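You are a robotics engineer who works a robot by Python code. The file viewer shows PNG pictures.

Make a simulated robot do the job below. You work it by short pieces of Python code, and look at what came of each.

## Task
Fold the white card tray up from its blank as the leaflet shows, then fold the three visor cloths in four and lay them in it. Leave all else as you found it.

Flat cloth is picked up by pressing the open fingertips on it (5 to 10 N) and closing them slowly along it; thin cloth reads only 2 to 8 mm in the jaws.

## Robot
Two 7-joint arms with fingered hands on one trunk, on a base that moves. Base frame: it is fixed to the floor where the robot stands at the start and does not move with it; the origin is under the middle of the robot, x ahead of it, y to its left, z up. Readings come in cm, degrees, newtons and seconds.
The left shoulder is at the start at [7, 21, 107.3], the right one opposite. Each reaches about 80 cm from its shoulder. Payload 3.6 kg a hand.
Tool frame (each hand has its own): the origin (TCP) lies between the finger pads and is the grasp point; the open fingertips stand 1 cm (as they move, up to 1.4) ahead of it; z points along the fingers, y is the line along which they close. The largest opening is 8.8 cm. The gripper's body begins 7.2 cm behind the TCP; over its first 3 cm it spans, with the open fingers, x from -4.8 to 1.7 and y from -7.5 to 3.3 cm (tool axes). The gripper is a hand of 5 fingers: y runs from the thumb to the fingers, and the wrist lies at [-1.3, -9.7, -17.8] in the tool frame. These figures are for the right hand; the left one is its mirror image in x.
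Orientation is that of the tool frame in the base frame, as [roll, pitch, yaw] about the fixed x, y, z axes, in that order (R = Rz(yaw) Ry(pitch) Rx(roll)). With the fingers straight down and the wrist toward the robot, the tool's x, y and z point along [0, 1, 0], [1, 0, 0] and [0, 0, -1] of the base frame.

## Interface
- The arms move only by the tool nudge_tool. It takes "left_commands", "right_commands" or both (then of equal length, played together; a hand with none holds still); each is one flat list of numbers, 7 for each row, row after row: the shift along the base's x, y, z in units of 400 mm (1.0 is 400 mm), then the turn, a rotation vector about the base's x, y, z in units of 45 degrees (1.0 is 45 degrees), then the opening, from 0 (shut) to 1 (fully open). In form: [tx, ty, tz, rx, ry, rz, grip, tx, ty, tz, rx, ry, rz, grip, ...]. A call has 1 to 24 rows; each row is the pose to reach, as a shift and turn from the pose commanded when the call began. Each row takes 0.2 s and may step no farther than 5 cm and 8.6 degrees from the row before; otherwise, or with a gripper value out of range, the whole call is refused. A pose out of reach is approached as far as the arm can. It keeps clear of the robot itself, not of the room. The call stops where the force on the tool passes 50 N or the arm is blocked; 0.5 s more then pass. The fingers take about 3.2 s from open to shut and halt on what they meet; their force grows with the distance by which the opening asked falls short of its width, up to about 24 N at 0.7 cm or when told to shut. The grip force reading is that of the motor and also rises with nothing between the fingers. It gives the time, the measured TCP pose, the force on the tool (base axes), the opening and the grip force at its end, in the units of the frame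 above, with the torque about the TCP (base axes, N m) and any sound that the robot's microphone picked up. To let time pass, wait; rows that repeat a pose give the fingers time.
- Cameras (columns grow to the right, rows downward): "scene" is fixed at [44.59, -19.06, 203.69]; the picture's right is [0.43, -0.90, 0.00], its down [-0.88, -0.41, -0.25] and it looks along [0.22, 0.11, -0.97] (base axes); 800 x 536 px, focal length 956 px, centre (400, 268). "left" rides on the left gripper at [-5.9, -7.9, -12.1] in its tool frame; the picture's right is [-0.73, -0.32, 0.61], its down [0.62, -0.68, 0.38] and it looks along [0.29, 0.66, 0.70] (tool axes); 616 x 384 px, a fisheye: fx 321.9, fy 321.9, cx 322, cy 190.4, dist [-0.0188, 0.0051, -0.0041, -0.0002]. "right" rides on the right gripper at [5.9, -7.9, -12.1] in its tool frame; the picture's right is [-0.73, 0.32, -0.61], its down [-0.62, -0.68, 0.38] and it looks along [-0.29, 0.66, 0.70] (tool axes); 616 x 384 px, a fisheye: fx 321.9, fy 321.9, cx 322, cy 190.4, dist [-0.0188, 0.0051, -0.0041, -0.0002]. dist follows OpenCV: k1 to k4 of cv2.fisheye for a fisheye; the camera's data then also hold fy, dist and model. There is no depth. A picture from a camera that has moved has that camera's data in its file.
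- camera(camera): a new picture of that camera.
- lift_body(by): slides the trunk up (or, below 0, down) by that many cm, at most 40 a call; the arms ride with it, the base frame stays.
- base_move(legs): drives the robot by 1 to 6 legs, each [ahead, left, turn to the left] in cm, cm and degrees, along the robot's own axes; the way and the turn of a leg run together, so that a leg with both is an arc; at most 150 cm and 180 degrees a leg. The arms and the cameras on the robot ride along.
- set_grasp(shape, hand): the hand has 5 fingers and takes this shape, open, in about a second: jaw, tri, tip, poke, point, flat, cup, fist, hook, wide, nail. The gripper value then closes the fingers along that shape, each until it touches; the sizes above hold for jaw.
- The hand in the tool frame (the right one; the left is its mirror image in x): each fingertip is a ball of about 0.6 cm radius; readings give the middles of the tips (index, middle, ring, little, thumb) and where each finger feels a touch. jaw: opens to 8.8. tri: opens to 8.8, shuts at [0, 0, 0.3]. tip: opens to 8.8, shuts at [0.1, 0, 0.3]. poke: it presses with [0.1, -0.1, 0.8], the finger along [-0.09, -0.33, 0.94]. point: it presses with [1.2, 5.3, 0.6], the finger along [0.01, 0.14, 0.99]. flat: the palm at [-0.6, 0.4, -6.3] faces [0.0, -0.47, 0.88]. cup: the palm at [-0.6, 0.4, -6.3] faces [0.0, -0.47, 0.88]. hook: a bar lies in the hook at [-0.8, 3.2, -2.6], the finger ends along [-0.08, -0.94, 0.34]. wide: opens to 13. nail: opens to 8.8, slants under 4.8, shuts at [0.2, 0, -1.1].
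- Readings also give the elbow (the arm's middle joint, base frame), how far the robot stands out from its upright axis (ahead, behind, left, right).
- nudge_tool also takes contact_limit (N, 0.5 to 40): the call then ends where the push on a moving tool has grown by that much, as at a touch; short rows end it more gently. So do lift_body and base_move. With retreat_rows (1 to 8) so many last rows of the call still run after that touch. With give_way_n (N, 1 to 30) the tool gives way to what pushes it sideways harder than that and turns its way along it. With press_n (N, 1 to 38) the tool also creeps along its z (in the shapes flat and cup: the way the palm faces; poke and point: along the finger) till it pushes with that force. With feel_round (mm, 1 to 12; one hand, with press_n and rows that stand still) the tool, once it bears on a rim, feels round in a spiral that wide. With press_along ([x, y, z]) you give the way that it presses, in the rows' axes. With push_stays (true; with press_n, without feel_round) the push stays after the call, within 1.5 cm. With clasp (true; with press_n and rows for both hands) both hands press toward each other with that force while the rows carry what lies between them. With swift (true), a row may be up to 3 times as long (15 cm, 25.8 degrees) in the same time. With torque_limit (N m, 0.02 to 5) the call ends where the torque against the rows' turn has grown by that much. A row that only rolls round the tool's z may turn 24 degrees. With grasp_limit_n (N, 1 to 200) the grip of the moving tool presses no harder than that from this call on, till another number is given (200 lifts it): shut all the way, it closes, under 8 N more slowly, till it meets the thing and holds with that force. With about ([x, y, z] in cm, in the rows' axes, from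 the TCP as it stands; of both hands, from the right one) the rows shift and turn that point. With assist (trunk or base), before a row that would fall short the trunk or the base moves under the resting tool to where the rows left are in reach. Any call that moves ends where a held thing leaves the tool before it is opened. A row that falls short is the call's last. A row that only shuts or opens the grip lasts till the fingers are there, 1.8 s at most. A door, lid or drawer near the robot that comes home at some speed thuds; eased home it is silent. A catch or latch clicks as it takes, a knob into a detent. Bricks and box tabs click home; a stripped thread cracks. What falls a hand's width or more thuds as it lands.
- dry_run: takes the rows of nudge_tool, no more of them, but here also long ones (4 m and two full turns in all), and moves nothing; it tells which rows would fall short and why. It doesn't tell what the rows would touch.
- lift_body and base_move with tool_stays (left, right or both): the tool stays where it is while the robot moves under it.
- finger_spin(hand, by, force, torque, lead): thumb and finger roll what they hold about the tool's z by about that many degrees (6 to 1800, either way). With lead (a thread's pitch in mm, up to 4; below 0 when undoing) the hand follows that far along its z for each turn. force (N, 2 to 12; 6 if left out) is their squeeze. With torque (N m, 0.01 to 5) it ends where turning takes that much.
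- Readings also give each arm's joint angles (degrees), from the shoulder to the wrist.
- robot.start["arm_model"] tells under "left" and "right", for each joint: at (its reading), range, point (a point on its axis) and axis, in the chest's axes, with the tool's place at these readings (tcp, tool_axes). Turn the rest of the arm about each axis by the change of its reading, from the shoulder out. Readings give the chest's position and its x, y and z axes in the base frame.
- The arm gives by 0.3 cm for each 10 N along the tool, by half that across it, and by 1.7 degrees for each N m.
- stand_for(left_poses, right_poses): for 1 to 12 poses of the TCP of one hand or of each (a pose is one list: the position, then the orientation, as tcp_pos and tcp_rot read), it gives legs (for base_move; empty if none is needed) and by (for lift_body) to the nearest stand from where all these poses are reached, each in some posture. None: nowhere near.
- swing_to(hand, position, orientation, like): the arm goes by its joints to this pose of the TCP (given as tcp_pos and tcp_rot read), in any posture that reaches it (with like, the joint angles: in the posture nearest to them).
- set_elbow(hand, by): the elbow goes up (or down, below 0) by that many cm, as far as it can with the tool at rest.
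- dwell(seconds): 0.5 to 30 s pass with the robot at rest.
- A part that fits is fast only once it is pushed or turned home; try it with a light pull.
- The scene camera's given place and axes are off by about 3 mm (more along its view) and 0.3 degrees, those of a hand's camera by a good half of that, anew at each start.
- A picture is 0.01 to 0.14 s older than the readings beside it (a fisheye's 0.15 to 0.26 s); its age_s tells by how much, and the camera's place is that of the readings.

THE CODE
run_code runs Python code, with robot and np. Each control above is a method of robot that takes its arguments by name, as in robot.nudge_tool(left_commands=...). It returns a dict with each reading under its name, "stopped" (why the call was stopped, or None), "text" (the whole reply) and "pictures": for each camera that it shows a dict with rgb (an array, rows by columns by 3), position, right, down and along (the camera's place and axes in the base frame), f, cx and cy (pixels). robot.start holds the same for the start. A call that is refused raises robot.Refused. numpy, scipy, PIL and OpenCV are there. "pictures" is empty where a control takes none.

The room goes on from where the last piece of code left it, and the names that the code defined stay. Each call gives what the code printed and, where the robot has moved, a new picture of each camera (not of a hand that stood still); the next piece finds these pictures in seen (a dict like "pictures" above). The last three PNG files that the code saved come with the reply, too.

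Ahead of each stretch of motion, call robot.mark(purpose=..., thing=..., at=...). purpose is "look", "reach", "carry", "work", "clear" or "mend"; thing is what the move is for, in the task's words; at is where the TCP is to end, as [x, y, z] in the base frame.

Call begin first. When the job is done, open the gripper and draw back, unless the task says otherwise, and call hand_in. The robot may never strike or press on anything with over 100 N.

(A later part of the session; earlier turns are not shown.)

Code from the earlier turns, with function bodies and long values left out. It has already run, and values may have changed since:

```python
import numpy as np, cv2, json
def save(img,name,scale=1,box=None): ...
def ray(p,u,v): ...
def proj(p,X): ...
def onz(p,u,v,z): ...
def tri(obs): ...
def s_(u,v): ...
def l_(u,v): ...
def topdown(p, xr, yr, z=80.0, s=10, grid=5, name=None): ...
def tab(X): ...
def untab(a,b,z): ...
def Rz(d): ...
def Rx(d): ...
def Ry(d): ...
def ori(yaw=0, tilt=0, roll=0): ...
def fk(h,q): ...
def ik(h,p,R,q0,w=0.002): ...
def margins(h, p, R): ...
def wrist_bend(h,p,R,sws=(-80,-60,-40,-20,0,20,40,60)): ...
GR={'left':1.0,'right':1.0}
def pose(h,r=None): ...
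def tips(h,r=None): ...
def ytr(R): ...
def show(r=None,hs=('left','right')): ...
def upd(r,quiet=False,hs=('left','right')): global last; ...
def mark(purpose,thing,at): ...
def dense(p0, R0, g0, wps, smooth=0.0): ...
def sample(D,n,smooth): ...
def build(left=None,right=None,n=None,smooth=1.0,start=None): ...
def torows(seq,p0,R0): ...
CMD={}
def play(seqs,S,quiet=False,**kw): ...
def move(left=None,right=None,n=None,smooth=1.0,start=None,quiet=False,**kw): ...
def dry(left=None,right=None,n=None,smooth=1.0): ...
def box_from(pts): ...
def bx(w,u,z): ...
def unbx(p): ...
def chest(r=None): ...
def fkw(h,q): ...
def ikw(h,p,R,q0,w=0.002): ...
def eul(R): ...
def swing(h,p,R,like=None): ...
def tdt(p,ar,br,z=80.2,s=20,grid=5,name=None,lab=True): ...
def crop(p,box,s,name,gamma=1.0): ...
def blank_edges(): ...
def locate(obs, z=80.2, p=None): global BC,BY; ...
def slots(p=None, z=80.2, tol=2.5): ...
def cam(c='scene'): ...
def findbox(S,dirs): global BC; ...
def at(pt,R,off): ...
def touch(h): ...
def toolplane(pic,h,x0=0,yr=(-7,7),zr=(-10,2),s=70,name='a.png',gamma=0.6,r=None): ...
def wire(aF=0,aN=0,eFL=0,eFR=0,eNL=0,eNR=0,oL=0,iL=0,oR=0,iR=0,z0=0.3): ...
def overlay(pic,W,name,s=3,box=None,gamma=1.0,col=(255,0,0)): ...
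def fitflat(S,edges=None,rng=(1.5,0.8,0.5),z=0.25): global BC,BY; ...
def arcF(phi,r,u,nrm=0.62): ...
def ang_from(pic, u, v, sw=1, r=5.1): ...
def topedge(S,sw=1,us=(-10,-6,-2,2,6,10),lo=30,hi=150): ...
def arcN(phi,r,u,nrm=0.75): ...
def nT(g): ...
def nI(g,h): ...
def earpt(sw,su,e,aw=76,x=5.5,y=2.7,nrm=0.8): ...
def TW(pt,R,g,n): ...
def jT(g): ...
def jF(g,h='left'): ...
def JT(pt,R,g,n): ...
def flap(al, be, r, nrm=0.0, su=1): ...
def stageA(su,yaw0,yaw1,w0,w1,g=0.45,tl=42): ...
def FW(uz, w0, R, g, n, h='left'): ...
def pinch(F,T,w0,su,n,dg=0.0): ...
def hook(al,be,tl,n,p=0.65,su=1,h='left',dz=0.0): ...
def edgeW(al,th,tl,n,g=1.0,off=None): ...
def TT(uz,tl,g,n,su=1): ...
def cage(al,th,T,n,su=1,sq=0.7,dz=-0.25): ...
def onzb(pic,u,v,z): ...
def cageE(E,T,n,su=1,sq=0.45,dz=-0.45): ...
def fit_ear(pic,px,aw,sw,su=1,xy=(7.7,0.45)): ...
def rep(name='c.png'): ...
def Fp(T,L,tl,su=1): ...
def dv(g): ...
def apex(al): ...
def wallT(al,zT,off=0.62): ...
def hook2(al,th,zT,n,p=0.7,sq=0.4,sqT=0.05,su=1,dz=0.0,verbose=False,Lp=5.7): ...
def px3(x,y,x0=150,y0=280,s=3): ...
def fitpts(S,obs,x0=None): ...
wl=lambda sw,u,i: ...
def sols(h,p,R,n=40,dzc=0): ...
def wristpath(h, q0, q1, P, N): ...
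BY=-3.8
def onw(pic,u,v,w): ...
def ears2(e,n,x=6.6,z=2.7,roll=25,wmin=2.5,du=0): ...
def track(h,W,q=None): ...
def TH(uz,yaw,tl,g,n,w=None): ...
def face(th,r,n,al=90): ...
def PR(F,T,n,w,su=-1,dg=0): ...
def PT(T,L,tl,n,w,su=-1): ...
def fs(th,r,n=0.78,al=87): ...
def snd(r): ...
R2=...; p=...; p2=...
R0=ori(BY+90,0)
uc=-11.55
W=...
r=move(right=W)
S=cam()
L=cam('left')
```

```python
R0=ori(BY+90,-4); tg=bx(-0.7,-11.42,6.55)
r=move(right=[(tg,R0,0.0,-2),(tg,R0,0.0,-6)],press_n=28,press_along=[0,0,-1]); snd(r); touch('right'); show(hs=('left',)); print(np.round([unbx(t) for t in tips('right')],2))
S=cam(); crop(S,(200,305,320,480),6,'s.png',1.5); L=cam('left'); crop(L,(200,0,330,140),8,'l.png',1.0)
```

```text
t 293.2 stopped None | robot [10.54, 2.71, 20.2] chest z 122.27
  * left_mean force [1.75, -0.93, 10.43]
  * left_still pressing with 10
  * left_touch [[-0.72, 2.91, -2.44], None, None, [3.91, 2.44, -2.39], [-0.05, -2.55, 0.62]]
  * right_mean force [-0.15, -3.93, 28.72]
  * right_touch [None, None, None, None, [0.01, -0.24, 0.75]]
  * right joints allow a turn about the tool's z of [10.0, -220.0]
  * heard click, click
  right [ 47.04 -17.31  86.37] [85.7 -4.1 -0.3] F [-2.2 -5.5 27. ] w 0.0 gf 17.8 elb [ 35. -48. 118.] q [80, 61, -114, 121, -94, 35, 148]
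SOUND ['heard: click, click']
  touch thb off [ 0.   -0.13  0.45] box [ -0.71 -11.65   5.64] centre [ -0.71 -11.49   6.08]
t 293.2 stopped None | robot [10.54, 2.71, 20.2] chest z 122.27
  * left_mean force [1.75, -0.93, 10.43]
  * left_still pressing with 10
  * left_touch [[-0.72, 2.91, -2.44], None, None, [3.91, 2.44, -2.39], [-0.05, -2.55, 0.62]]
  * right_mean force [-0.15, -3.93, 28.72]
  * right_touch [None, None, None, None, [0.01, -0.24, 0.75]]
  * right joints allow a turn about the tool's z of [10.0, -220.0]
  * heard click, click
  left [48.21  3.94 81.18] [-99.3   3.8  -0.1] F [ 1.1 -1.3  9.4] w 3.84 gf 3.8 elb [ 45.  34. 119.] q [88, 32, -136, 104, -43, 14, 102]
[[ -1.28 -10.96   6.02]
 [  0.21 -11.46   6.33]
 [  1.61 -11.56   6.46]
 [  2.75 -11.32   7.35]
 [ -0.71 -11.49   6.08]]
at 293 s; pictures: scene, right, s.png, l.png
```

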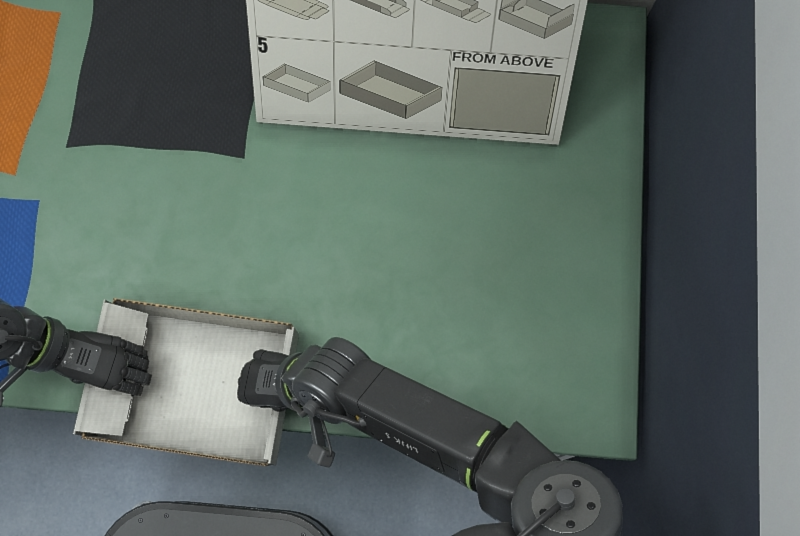

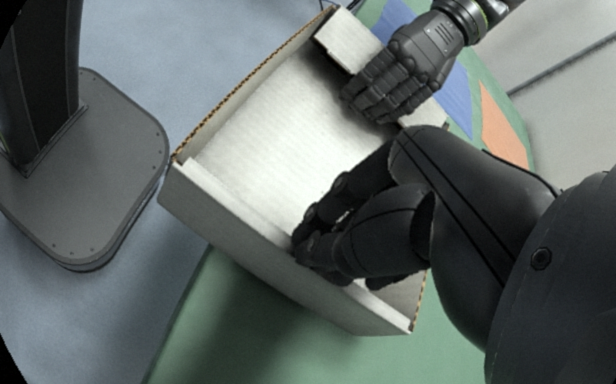

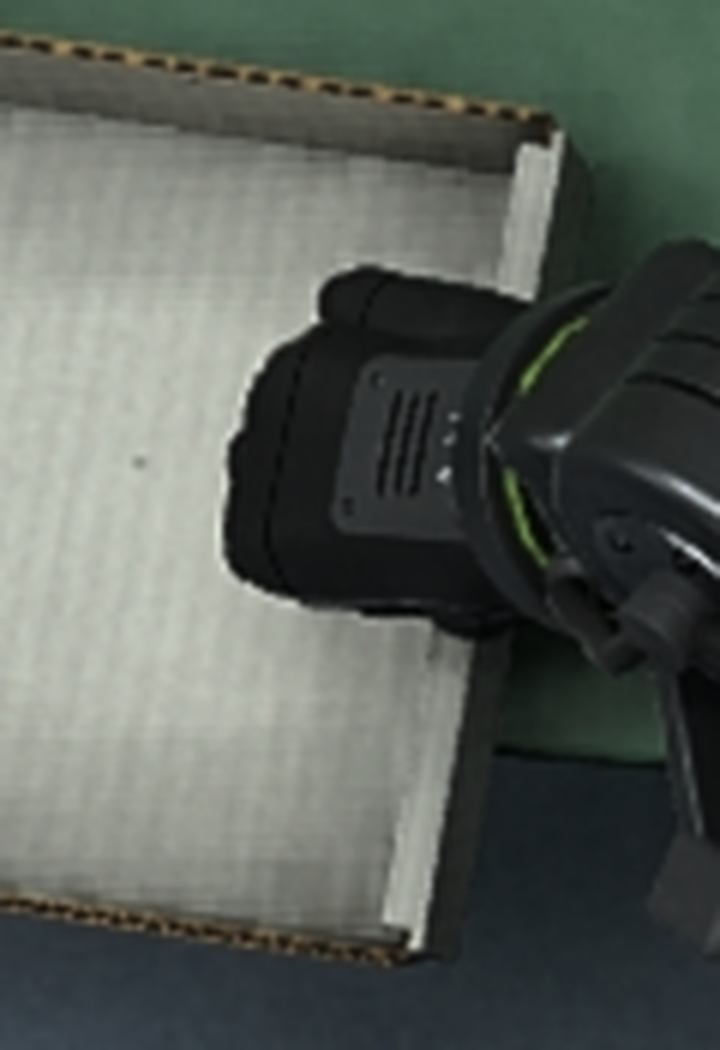

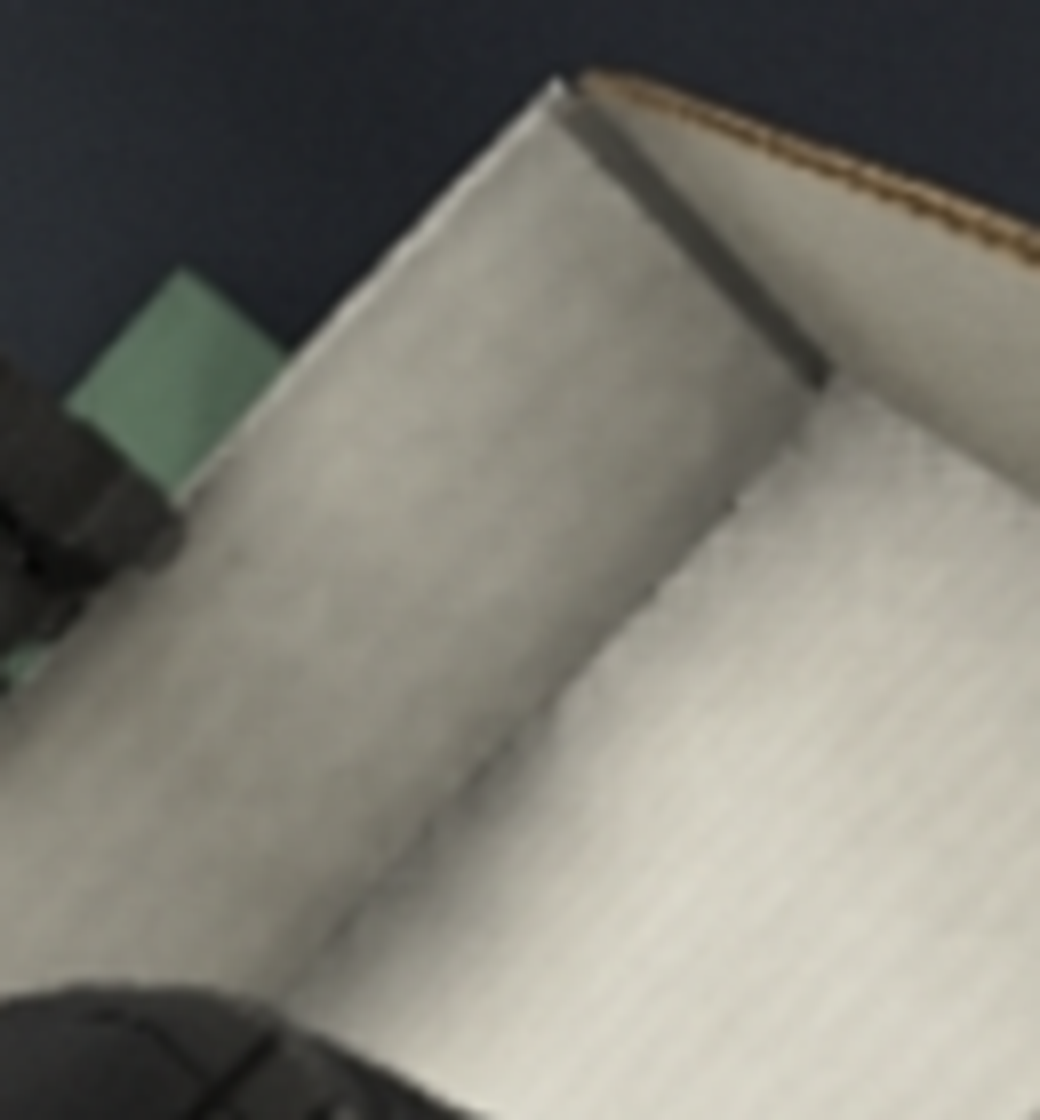

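```python
R0=ori(BY+90,0); tg=bx(-0.7,-5.5,1.35)
W=[(bx(-0.7,-10.8,8.0),R0,0.0,-2),(bx(-0.7,-7.0,7.0),R0,0.0,-2),(bx(-0.7,-5.6,4.0),R0,0.0,-2),(tg,R0,0.0,-2)]
mark('work','white card tray: hold down',tg)
r=move(right=W,quiet=True)
p,R=pose('right'); r=move(right=[(p,R,0.0,-4)],press_n=20,press_along=[0,0,-1],push_stays=True); snd(r); touch('right'); show(hs=('left',)); touch('left')
S=cam(); overlay(S,wire(88,88,90,90,90,90,79,127,90,180),'o3.png',4,(60,280,330,490),1.0)
```

```text
t 296.9 stopped None | robot [10.54, 2.71, 20.2] chest z 122.31
  * left_mean force [0.32, -0.68, 9.9]
  * left_still pressing with 10
  * left_touch [[-0.72, 2.87, -2.4], None, None, [3.84, 2.5, -2.38], [-0.26, -2.6, 0.73]]
  * right_mean force [0.36, 2.3, 19.86]
  * right_still pressing with 20
  * right_touch [[0.45, 0.26, 0.73], None, None, None, None]
  * right joints allow a turn about the tool's z of [10.0, -270.0]
  right [ 47.58 -11.24  81.17] [86.1  0.5  0.3] F [ 2.   2.1 19.3] w 0.31 gf 3.1 elb [ 39. -44. 114.] q [72, 49, -114, 112, -99, 25, 152]
SOUND []
  touch idx off [-0.37  0.15  0.5 ] box [-1.05 -5.    0.44] centre [-1.41 -5.15  0.95]
t 296.9 stopped None | robot [10.54, 2.71, 20.2] chest z 122.31
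  * left_mean force [0.32, -0.68, 9.9]
  * left_still pressing with 10
  * left_touch [[-0.72, 2.87, -2.4], None, None, [3.84, 2.5, -2.38], [-0.26, -2.6, 0.73]]
  * right_mean force [0.36, 2.3, 19.86]
  * right_still pressing with 20
  * right_touch [[0.45, 0.26, 0.73], None, None, None, None]
  * right joints allow a turn about the tool's z of [10.0, -270.0]
  left [48.25  4.04 81.17] [-99.3   3.8  -0.1] F [-0.3 -0.7  9.1] w 3.81 gf 3.7 elb [ 45.  34. 119.] q [88, 32, -136, 105, -43, 14, 102]
  touch idx off [-0.25  0.36 -2.72] box [-1.96  7.4   3.76] centre [-1.7   7.56  1.02]
  touch lit off [ 0.22 -0.06 -1.48] box [2.61 7.35 3.7 ] centre [2.38 7.21 2.23]
  touch thb off [-0.32 -0.09  0.48] box [-1.03 12.59  0.27] centre [-0.71 12.5   0.75]
at 297 s; pictures: scene, right, o3.png
```

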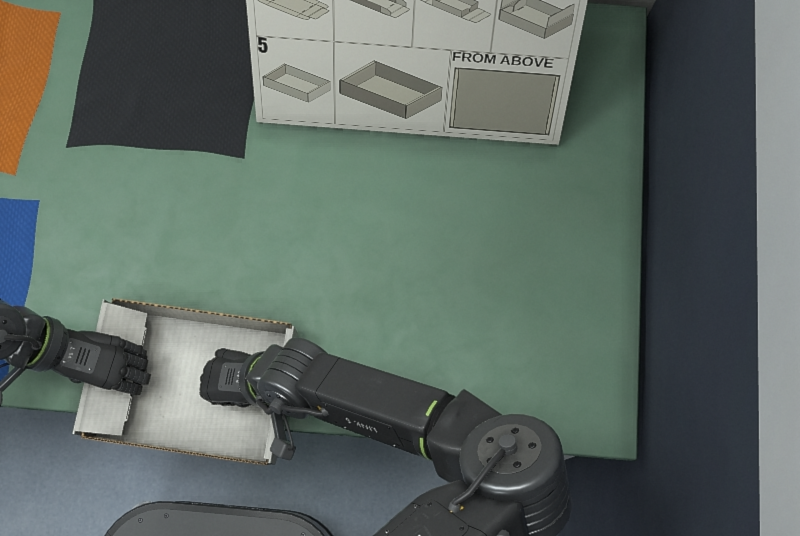

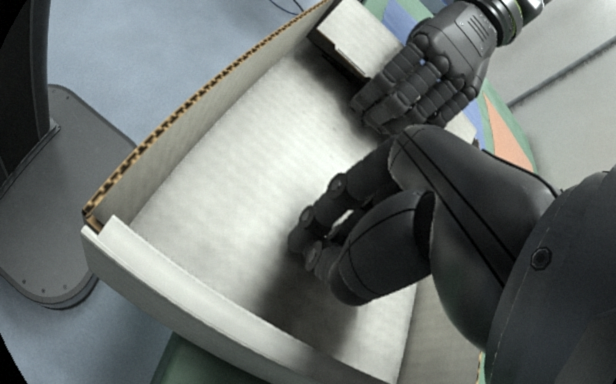

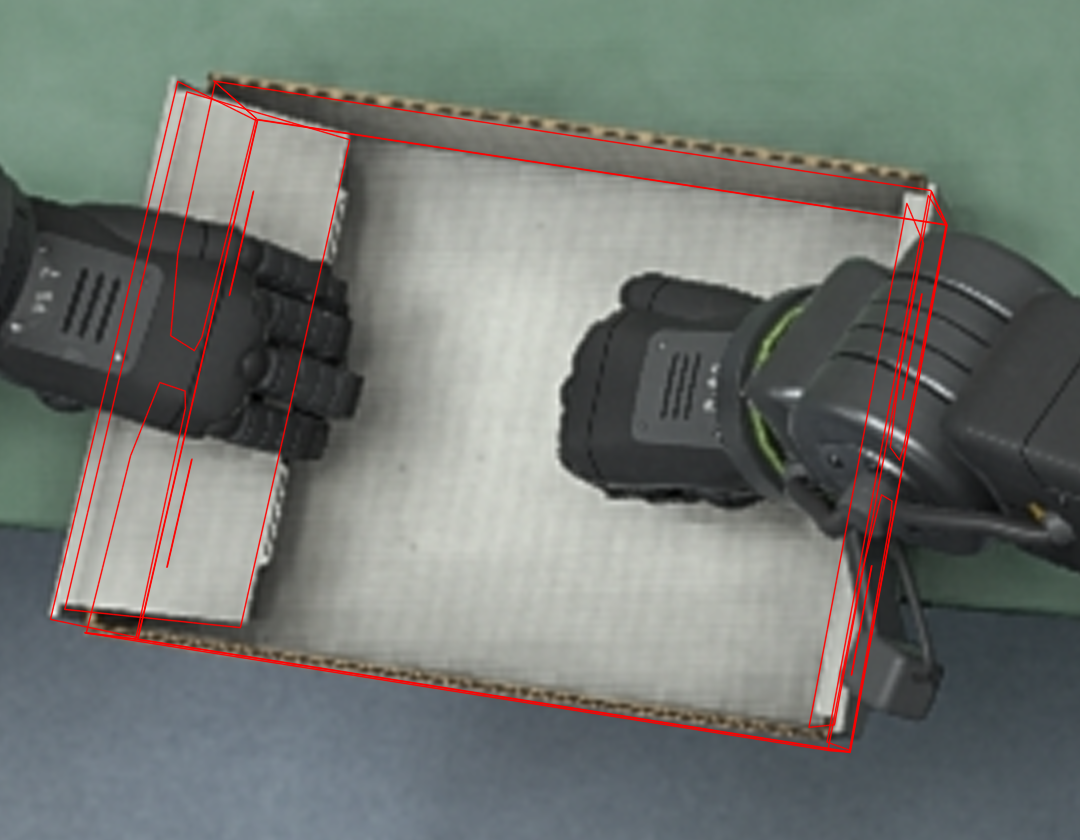

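```python
BC=bx(0.22,-0.05,0); BY=-3.4; wL=-0.8
PL=lambda F,T,n,w=None:PR(F,T,n,wL if w is None else w,1)
W=[PL((6.6,3.1),(12.45,2.2),-3),PL((5.6,5.9),(12.3,3.6),-3),PL((5.0,8.4),(12.25,4.55),-3),PL((5.5,10.0),(12.25,4.7),-2)]
for w in W: print(unbx(w[0]).round(2),ytr(w[1]),round(w[2],2))
d=dry(left=W)
if d['text'].startswith('every'):
    mark('work','white card tray: left inner wall',W[-1][0])
    r=move(left=W); snd(r); touch('left'); show(hs=('right',)); print(np.round([unbx(t) for t in tips('left')],2))
    S=cam(); overlay(S,wire(88,88,90,90,90,90,88,55,90,180),'o3.png',4,(60,280,330,490),1.0); Rc=cam('right'); crop(Rc,(260,0,540,200),4,'c.png',0.6); print('far',topedge(S,us=(-6,0,6)),'near',topedge(S,-1,us=(-6,0,6)))
```

```text
[-0.8   9.57  2.93] [-93.4   8.7   0. ] 0.53
[-0.8   9.04  5.01] [-93.4  18.9   0. ] 0.66
[-0.8   8.76  6.72] [-93.4  28.    0. ] 0.79
[-0.8   9.05  7.57] [-93.4  38.1   0. ] 0.83
11 rows: every row is in reach
left fingertips at the last pose, as now bent (base frame): [[44.4, 17.6, 88.7], [45.7, 18.0, 88.6], [46.8, 19.0, 88.5], [48.1, 19.5, 89.7], [43.6, 21.6, 85.5]]
t 299.8 stopped None | robot [10.53, 2.71, 20.2] chest z 122.3
  * left_touch [None, None, None, None, [0.06, -4.21, 0.51]]
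  * right_still pressing with 20
  * right_touch [[0.48, 0.2, 0.74], None, None, None, None]
  * left joints allow a turn about the tool's z of [240.0, -180.0]
  left [48.44  3.14 87.23] [-93.4  38.7   0.1] F [ 0.2  1.4 -1.5] w 7.16 gf 0.2 elb [ 35.  42. 109.] q [51, 52, -92, 101, -21, 36, 66]
SOUND []
  touch thb off [0.1  0.31 0.35] box [-0.8  12.16  4.2 ] centre [-0.9  12.62  4.28]
t 299.8 stopped None | robot [10.53, 2.71, 20.2] chest z 122.3
  * left_touch [None, None, None, None, [0.06, -4.21, 0.51]]
  * right_still pressing with 20
  * right_touch [[0.48, 0.2, 0.74], None, None, None, None]
  * left joints allow a turn about the tool's z of [240.0, -180.0]
  right [ 47.57 -11.2   81.15] [86.1  0.4  0.4] F [ 1.5  0.5 18.8] w 0.37 gf 2.7 elb [ 39. -44. 114.] q [72, 49, -114, 112, -99, 25, 152]
[[-1.390e+00  5.650e+00  9.630e+00]
 [ 1.000e-02  5.690e+00  9.600e+00]
 [ 1.480e+00  5.840e+00  9.740e+00]
 [ 2.720e+00  6.650e+00  1.092e+01]
 [-9.000e-01  1.262e+01  4.280e+00]]
far [(-6, 88.0), (0, 88.0), (6, 88.0)] near [(-6, 89.5), (0, 89.5), (6, 89.5)]
at 300 s; pictures: scene, left, o3.png, c.png
```

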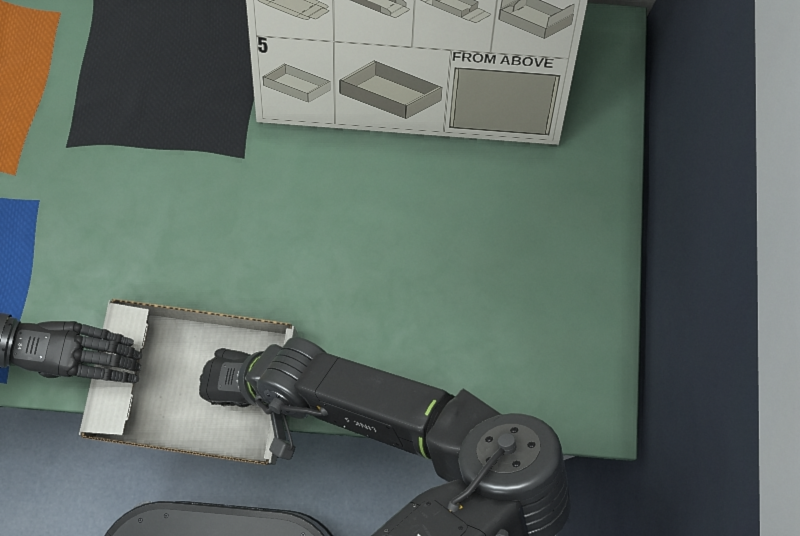

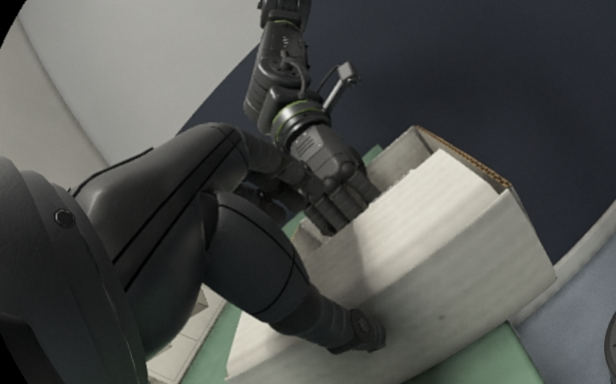

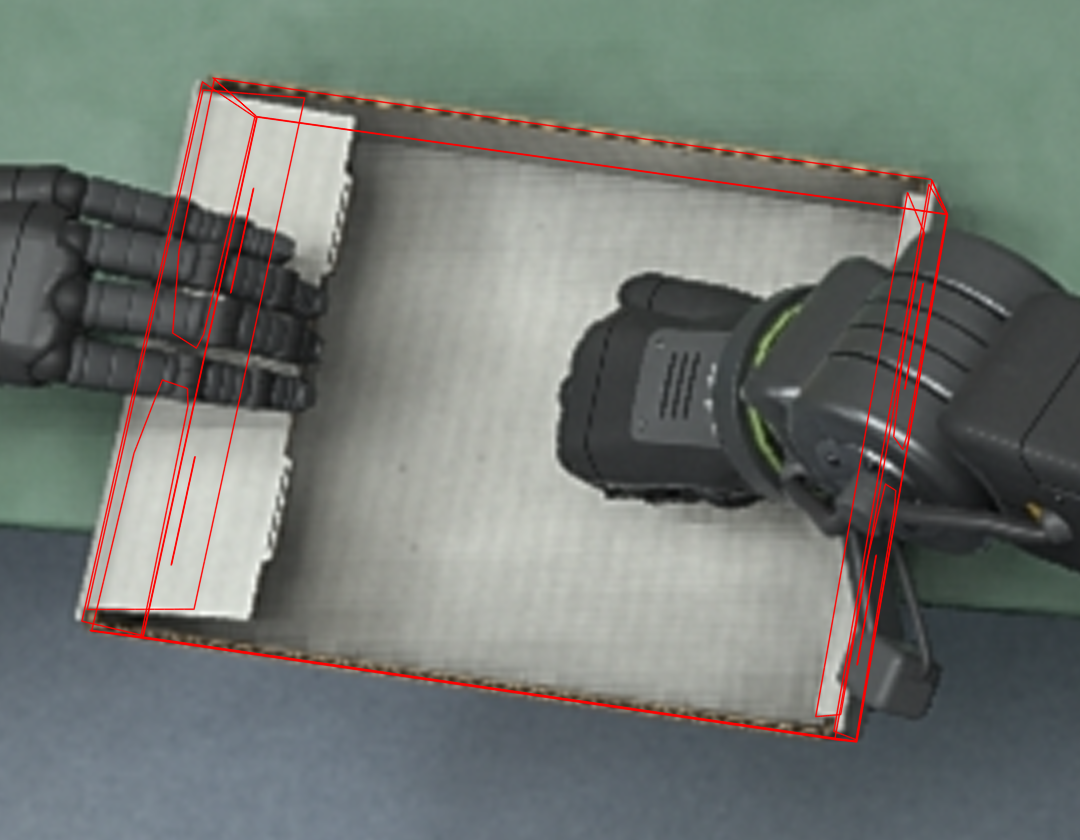

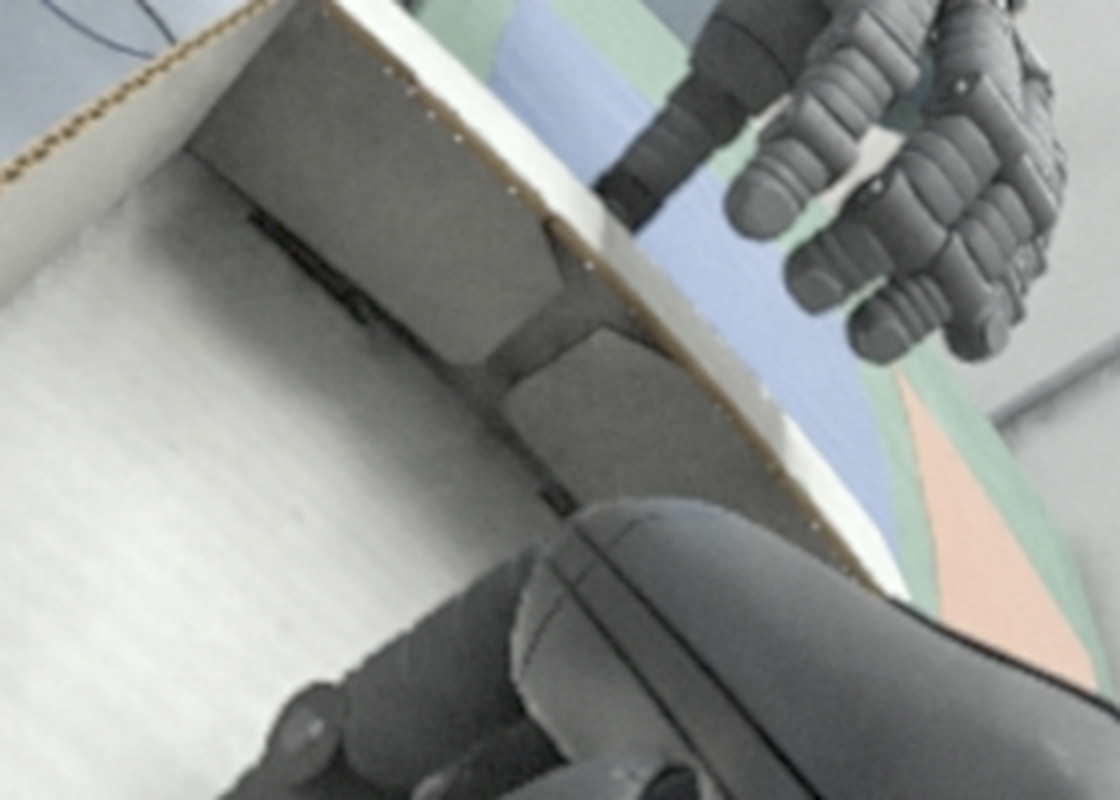

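```python
W=[PL((7.1,8.3),(12.3,4.5),-4),PL((7.4,6.7),(12.25,4.1),-2),PL((7.2,4.85),(12.2,3.4),-3),PL((7.65,3.2),(12.1,2.7),-4),PL((7.75,3.1),(12.05,2.6),-2)]
for w in W: print(unbx(w[0]).round(2),ytr(w[1]),round(w[2],2))
d=dry(left=W)
if d['text'].startswith('every'):
    mark('work','white card tray: left inner wall',W[-1][0])
    r=move(left=W); snd(r); touch('left'); show(hs=('right',)); print(np.round([unbx(t) for t in tips('left')],2).tolist())
    Rc=cam('right'); crop(Rc,(260,0,540,200),4,'c.png',0.6)
```

```text
[-0.8   9.87  6.63] [-93.4  36.2   0. ] 0.59
[-0.8   9.96  5.65] [-93.4  28.2   0. ] 0.48
[-0.8   9.78  4.39] [-93.4  16.2   0. ] 0.45
[-0.8   9.91  3.23] [-93.4   6.4   0. ] 0.36
[-0.8   9.93  3.13] [-93.4   6.6   0. ] 0.35
15 rows: every row is in reach
left fingertips at the last pose, as now bent (base frame): [[44.8, 16.3, 83.4], [46.1, 16.7, 83.4], [47.5, 17.2, 83.6], [48.7, 17.6, 85.0], [42.7, 24.7, 82.5]]
t 303.5 stopped None | robot [10.53, 2.71, 20.2] chest z 122.31
  * left_touch [[-0.54, 1.44, 0.5], [1.03, 1.49, 0.63], None, None, [0.01, -1.76, 0.2]]
  * right_still pressing with 20
  * right_touch [[0.38, 0.15, 0.66], None, None, None, None]
  * left joints allow a turn about the tool's z of [270.0, -140.0]
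  left [48.54  4.07 83.33] [-93.3   6.5  -0.2] F [ 0.3 10.6  6.3] w 3.04 gf 10.2 elb [ 44.  35. 120.] q [91, 35, -136, 109, -44, 10, 108]
SOUND []
  touch idx off [-0.05 -0.3   0.18] box [-1.36  8.65  3.  ] centre [-1.31  8.37  3.21]
  touch mid off [ 0.22 -0.37  0.46] box [0.21 8.59 2.87] centre [-0.01  8.27  3.37]
  touch thb off [ 0.01  0.34 -0.06] box [-0.82 11.86  2.93] centre [-0.83 12.19  2.83]
t 303.5 stopped None | robot [10.53, 2.71, 20.2] chest z 122.31
  * left_touch [[-0.54, 1.44, 0.5], [1.03, 1.49, 0.63], None, None, [0.01, -1.76, 0.2]]
  * right_still pressing with 20
  * right_touch [[0.38, 0.15, 0.66], None, None, None, None]
  * left joints allow a turn about the tool's z of [270.0, -140.0]
  right [ 47.48 -11.3   81.09] [86.1  0.1  0.4] F [-0.8 -3.1 18.8] w 0.4 gf 2.8 elb [ 38. -44. 114.] q [72, 49, -115, 112, -100, 26, 152]
[[-1.31, 8.37, 3.21], [-0.01, 8.27, 3.37], [1.51, 8.28, 3.45], [2.71, 8.28, 4.49], [-0.83, 12.19, 2.83]]
at 304 s; pictures: scene, left, c.png
```

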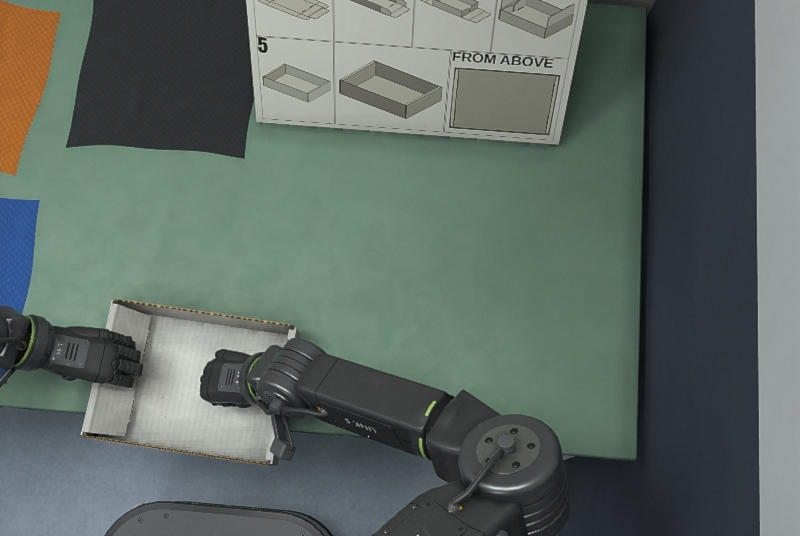

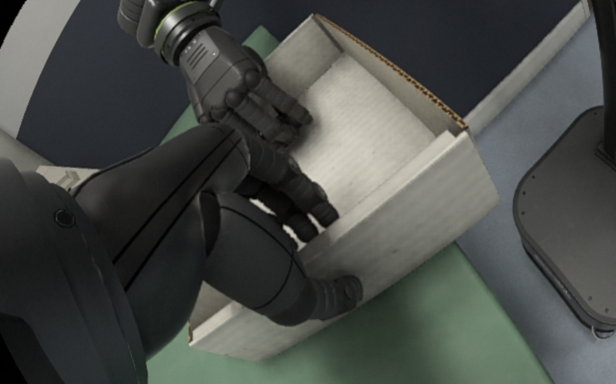

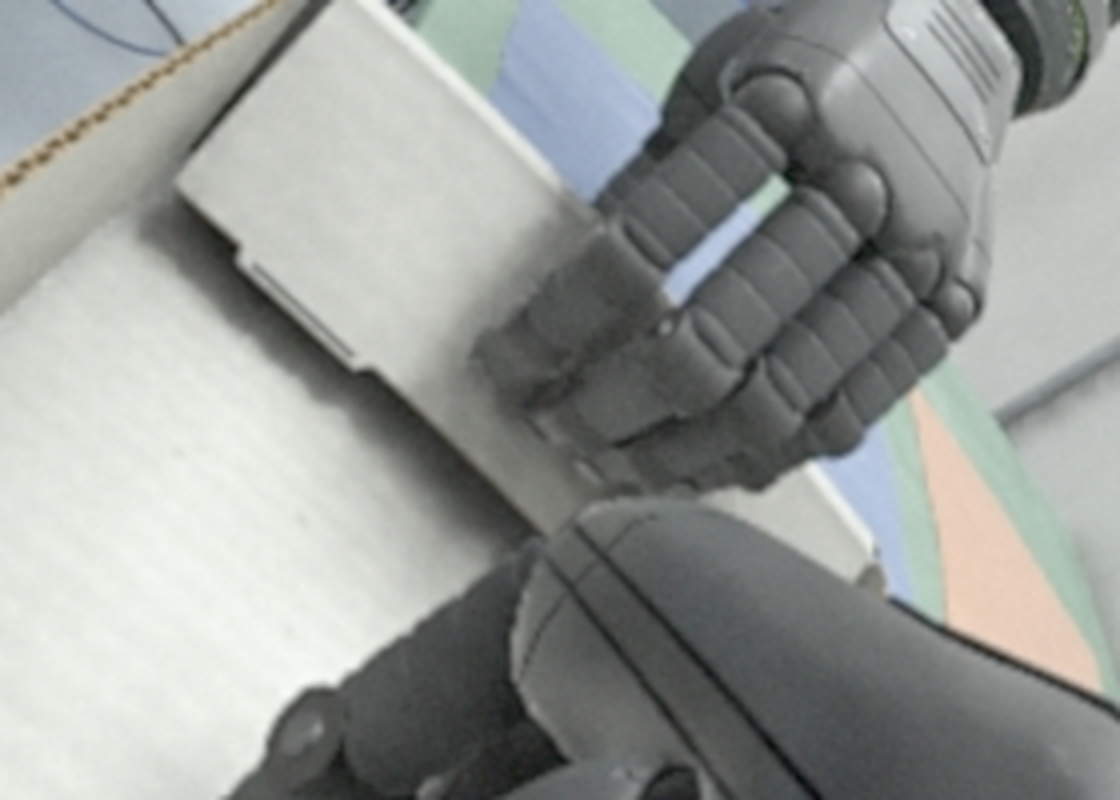

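```python
Rt=lambda t:ori(BY-90,t)
W=[(bx(wL,10.4,2.0),Rt(2),0.27,-4),(bx(wL,10.7,1.7),Rt(2),0.12,-3),(bx(wL,11.0,1.65),Rt(4),0.0,-4),(bx(wL,11.25,1.68),Rt(7),0.0,-4),(bx(wL,11.25,1.68),Rt(7),0.0,-3)]
mark('work','white card tray: left inner wall',W[-1][0])
r=move(left=W,start={'left':CMD['left']}); snd(r); touch('left'); show(hs=('right',)); print(np.round([unbx(t) for t in tips('left')],2).tolist())
Rc=cam('right'); crop(Rc,(260,0,540,200),4,'c.png',0.6)
```

```text
t 307.3 stopped None | robot [10.53, 2.71, 20.2] chest z 122.36
  * left_mean force [-1.66, 0.86, 20.83]
  * left_touch [[-0.49, 1.31, 0.26], [0.94, 1.33, 0.31], [2.29, 1.22, 0.12], None, [-0.02, -0.8, -0.02]]
  * right_mean force [1.17, -1.59, 19.84]
  * right_still pressing with 20
  * right_touch [[0.4, -0.03, 0.6], None, None, None, None]
  * left joints allow a turn about the tool's z of [260.0, -140.0]
  left [48.62  4.96 82.55] [-93.6   7.    0.2] F [-1.   2.  21.1] w 2.33 gf 24.2 elb [ 43.  37. 119.] q [87, 38, -133, 107, -48, 12, 107]
SOUND []
  touch idx off [ 0.01 -0.36  0.01] box [-1.28  9.7   2.45] centre [-1.29  9.34  2.5 ]
  touch mid off [ 0.03 -0.33  0.09] box [0.15 9.67 2.41] centre [0.12 9.35 2.54]
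  touch ring off [-0.05 -0.44  0.11] box [1.5  9.79 2.59] centre [1.55 9.37 2.75]
  touch thb off [-0.04  0.28  0.02] box [-0.8  11.82  2.47] centre [-0.76 12.1   2.46]
t 307.3 stopped None | robot [10.53, 2.71, 20.2] chest z 122.36
  * left_mean force [-1.66, 0.86, 20.83]
  * left_touch [[-0.49, 1.31, 0.26], [0.94, 1.33, 0.31], [2.29, 1.22, 0.12], None, [-0.02, -0.8, -0.02]]
  * right_mean force [1.17, -1.59, 19.84]
  * right_still pressing with 20
  * right_touch [[0.4, -0.03, 0.6], None, None, None, None]
  * left joints allow a turn about the tool's z of [260.0, -140.0]
  right [ 47.45 -11.33  81.13] [86.1  0.2  0.3] F [ 0.4 -2.3 19.9] w 0.28 gf 3.4 elb [ 39. -44. 114.] q [72, 49, -114, 112, -100, 26, 152]
[[-1.29, 9.34, 2.5], [0.12, 9.35, 2.54], [1.55, 9.37, 2.75], [2.6, 9.58, 3.83], [-0.76, 12.1, 2.46]]
at 307 s; pictures: scene, left, c.png
```

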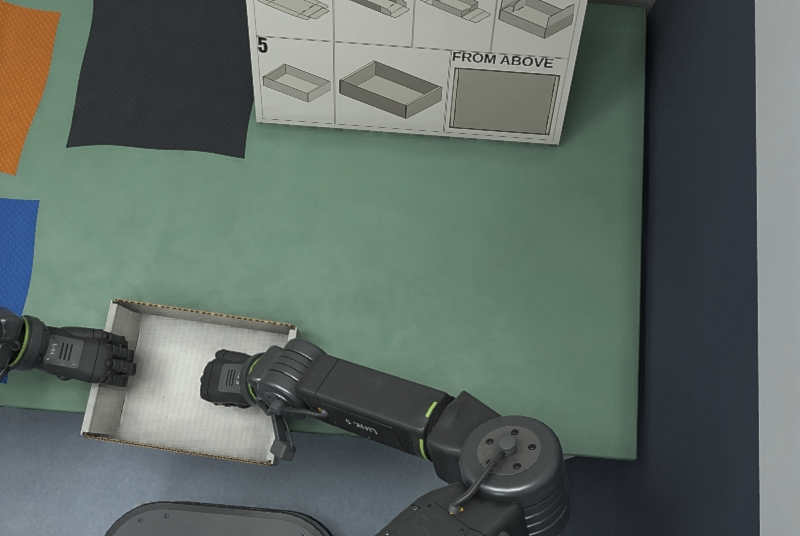

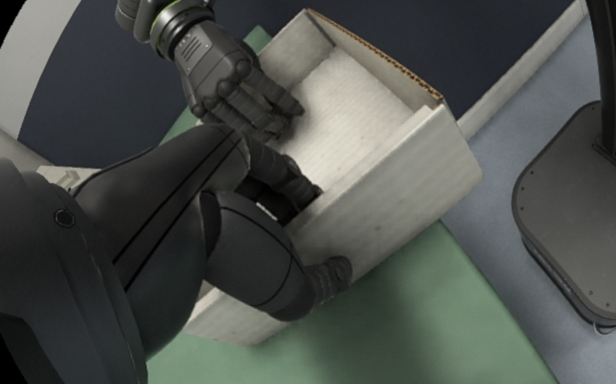

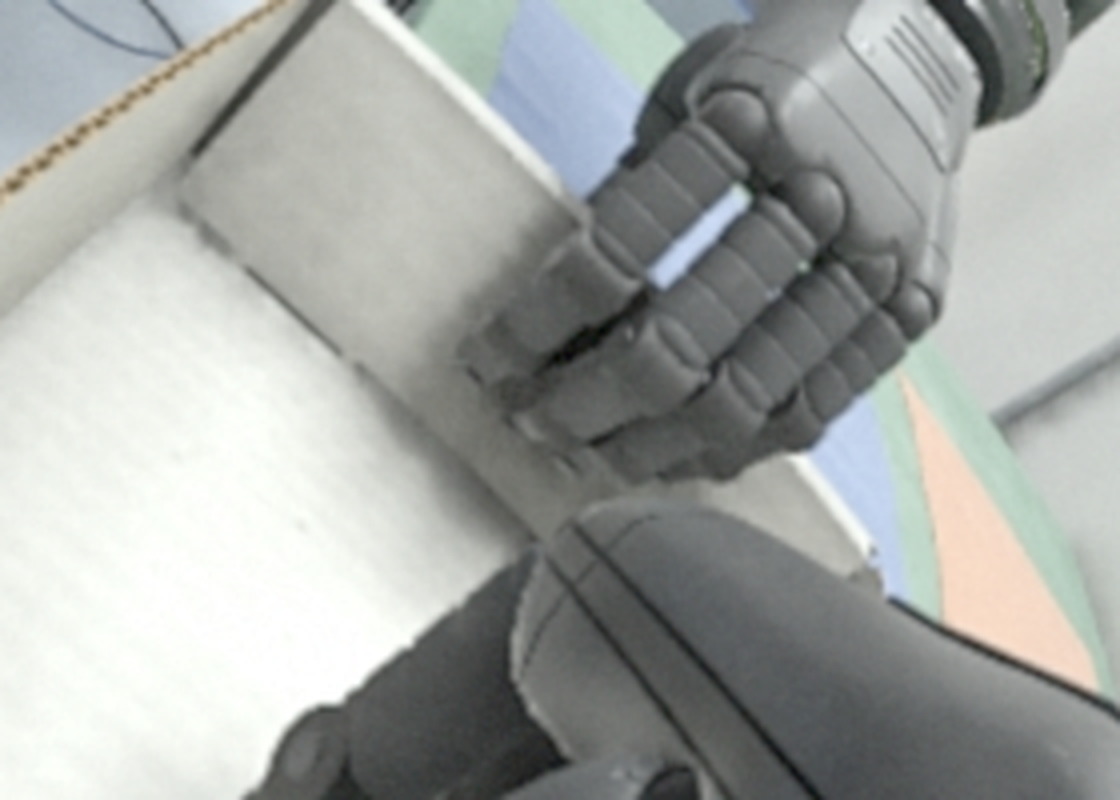

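```python
GR['left']=0.15
W=[(bx(wL,10.55,2.3),Rt(0),0.3,-4),(bx(wL,10.3,1.45),Rt(-2),0.31,-3),(bx(wL,10.8,1.45),Rt(-2),0.15,-4),(bx(wL,11.2,1.5),Rt(3),0.0,-3),(bx(wL,11.45,1.55),Rt(6),0.0,-5),(bx(wL,11.45,1.55),Rt(6),0.0,-3)]
d=dry(left=W)
mark('work','white card tray: left inner wall',W[-1][0])
r=move(left=W,start={'left':CMD['left']}); snd(r); touch('left'); show(hs=('right',)); print(np.round([unbx(t) for t in tips('left')],2).tolist())
Rc=cam('right'); crop(Rc,(260,0,540,200),4,'c.png',0.6)
```

```text
22 rows: every row is in reach
left fingertips at the last pose, as now bent (base frame): [[43.5, 20.4, 80.7], [45.0, 20.8, 80.7], [46.2, 21.3, 80.9], [47.3, 21.8, 81.9], [43.2, 23.2, 80.8]]
t 312.1 stopped None | robot [10.53, 2.72, 20.2] chest z 122.35
  * left_mean force [-0.55, 4.15, 2.02]
  * left_touch [[-0.63, 0.61, 0.28], [0.95, 0.58, 0.15], [2.3, 0.75, -0.14], [3.64, 0.82, -1.05], [-0.01, -0.33, -0.02]]
  * right_mean force [-0.05, -3.58, 20.89]
  * right_still pressing with 20
  * right_touch [[0.42, 0.05, 0.57], None, None, None, None]
  * left joints allow a turn about the tool's z of [260.0, -140.0]
  left [48.62  5.39 81.69] [-93.6   5.8  -0.4] F [1.3 5.4 3.1] w 1.4 gf 24.5 elb [ 44.  36. 119.] q [87, 37, -134, 106, -48, 12, 107]
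SOUND []
  touch idx off [-0.01 -0.34  0.05] box [-1.45 10.82  1.48] centre [-1.44 10.49  1.56]
  touch mid off [ 0.04 -0.4   0.06] box [ 0.13 10.86  1.59] centre [ 0.09 10.47  1.69]
  touch ring off [-0.02 -0.36 -0.04] box [ 1.49 10.71  1.89] centre [ 1.5  10.35  1.89]
  touch lit off [ 0.   -0.37  0.  ] box [ 2.83 10.73  2.79] centre [ 2.83 10.36  2.83]
  touch thb off [-0.03  0.27  0.04] box [-0.82 11.78  1.68] centre [-0.79 12.06  1.69]
t 312.1 stopped None | robot [10.53, 2.72, 20.2] chest z 122.35
  * left_mean force [-0.55, 4.15, 2.02]
  * left_touch [[-0.63, 0.61, 0.28], [0.95, 0.58, 0.15], [2.3, 0.75, -0.14], [3.64, 0.82, -1.05], [-0.01, -0.33, -0.02]]
  * right_mean force [-0.05, -3.58, 20.89]
  * right_still pressing with 20
  * right_touch [[0.42, 0.05, 0.57], None, None, None, None]
  * left joints allow a turn about the tool's z of [260.0, -140.0]
  right [ 47.45 -11.32  81.12] [86.1  0.2  0.4] F [-1.3 -3.1 20.6] w 0.28 gf 2.6 elb [ 39. -44. 114.] q [72, 49, -114, 112, -100, 26, 152]
[[-1.44, 10.49, 1.56], [0.09, 10.47, 1.69], [1.5, 10.35, 1.89], [2.83, 10.36, 2.83], [-0.79, 12.06, 1.69]]
at 312 s; pictures: scene, left, c.png
```

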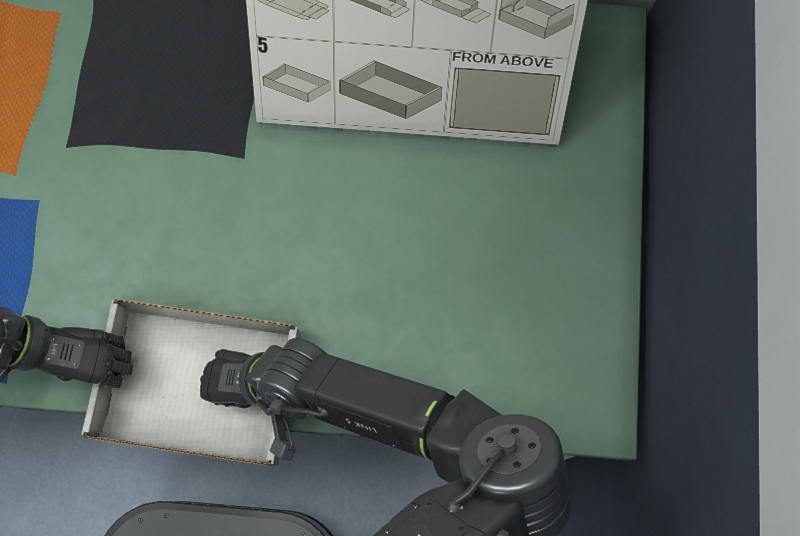

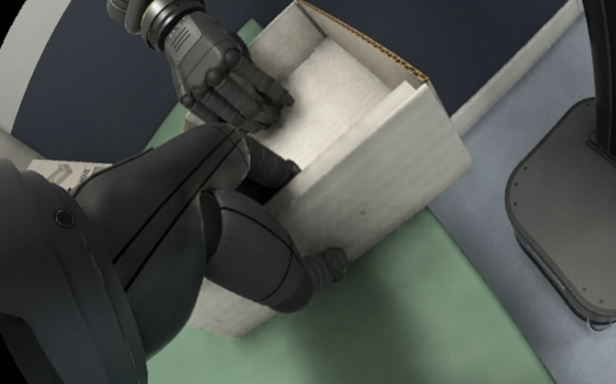

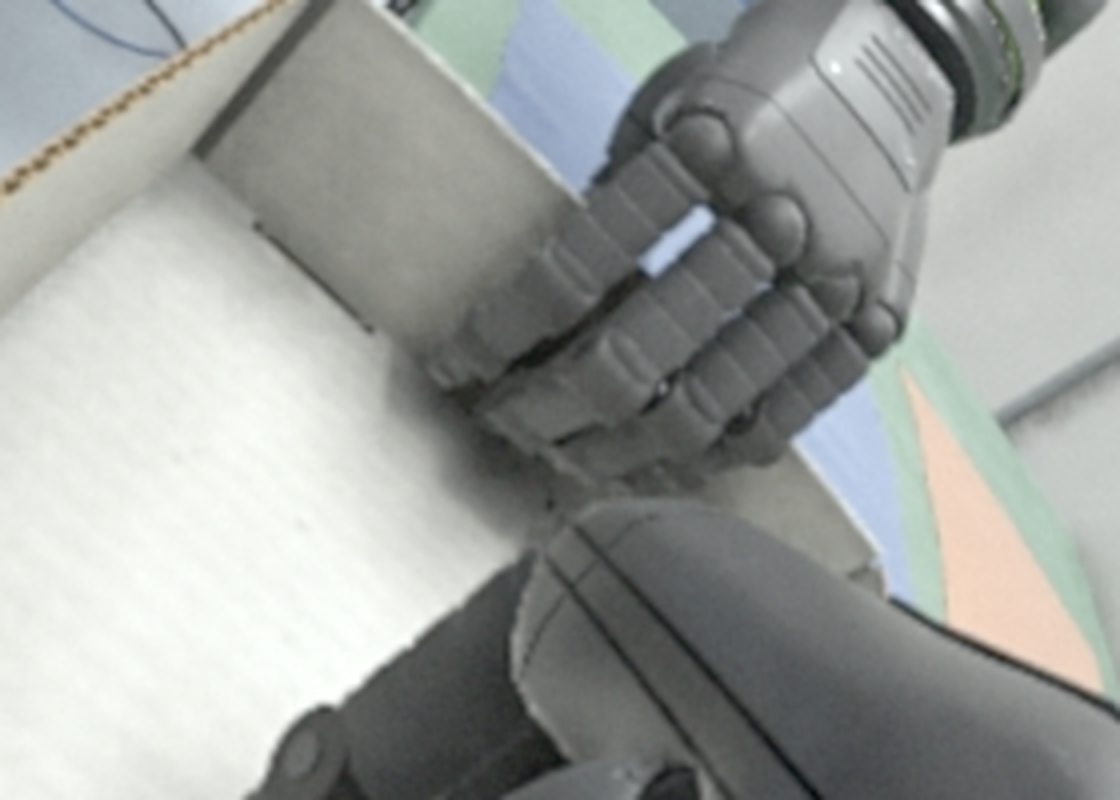

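```python
W=[(bx(wL,11.55,1.15),Rt(-3),0.0,-4),(bx(wL,11.5,1.3),Rt(-2),0.05,-2),(bx(wL,11.25,1.9),Rt(0),0.27,-4),(bx(wL,11.3,5.5),Rt(0),0.22,-2),(bx(wL,11.3,7.5),Rt(0),0.05,-3),(bx(wL,11.3,7.1),Rt(-2),0.0,-3)]
d=dry(left=W)
mark('work','white card tray: top of the left end wall',bx(wL,11.25,6.5))
r=move(left=W,start={'left':CMD['left']}); snd(r); touch('left'); print(np.round([unbx(t) for t in tips('left')],2).tolist())
Rc=cam('right'); crop(Rc,(260,0,540,200),4,'c.png',0.6); S=cam(); overlay(S,wire(88,88,90,90,90,90,90,180,90,180),'o3.png',4,(60,280,330,490),1.0)
```

```text
18 rows: every row is in reach
left fingertips at the last pose, as now bent (base frame): [[43.4, 20.7, 86.8], [44.8, 21.1, 86.9], [46.2, 21.4, 87.1], [47.5, 21.7, 88.0], [43.5, 22.3, 87.2]]
t 316.3 stopped None | robot [10.53, 2.71, 20.2] chest z 122.37
  * right_still pressing with 20
  * right_touch [[0.39, -0.03, 0.65], None, None, None, None]
  * left joints allow a turn about the tool's z of [290.0, 0.0]
  * heard click, click
  left [48.58  5.04 87.13] [-93.4  -1.9  -0.3] F [-0.7  0.2  0. ] w 0.0 gf 3.7 elb [ 46.  32. 128.] q [106, 28, -146, 115, -54, 8, 128]
SOUND ['heard: click, click']
  no touch
[[-1.51, 10.86, 6.78], [0.06, 10.86, 6.86], [1.5, 10.83, 7.06], [2.74, 10.65, 8.12], [-0.68, 11.11, 7.01]]
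at 316 s; pictures: scene, left, c.png, o3.png
```

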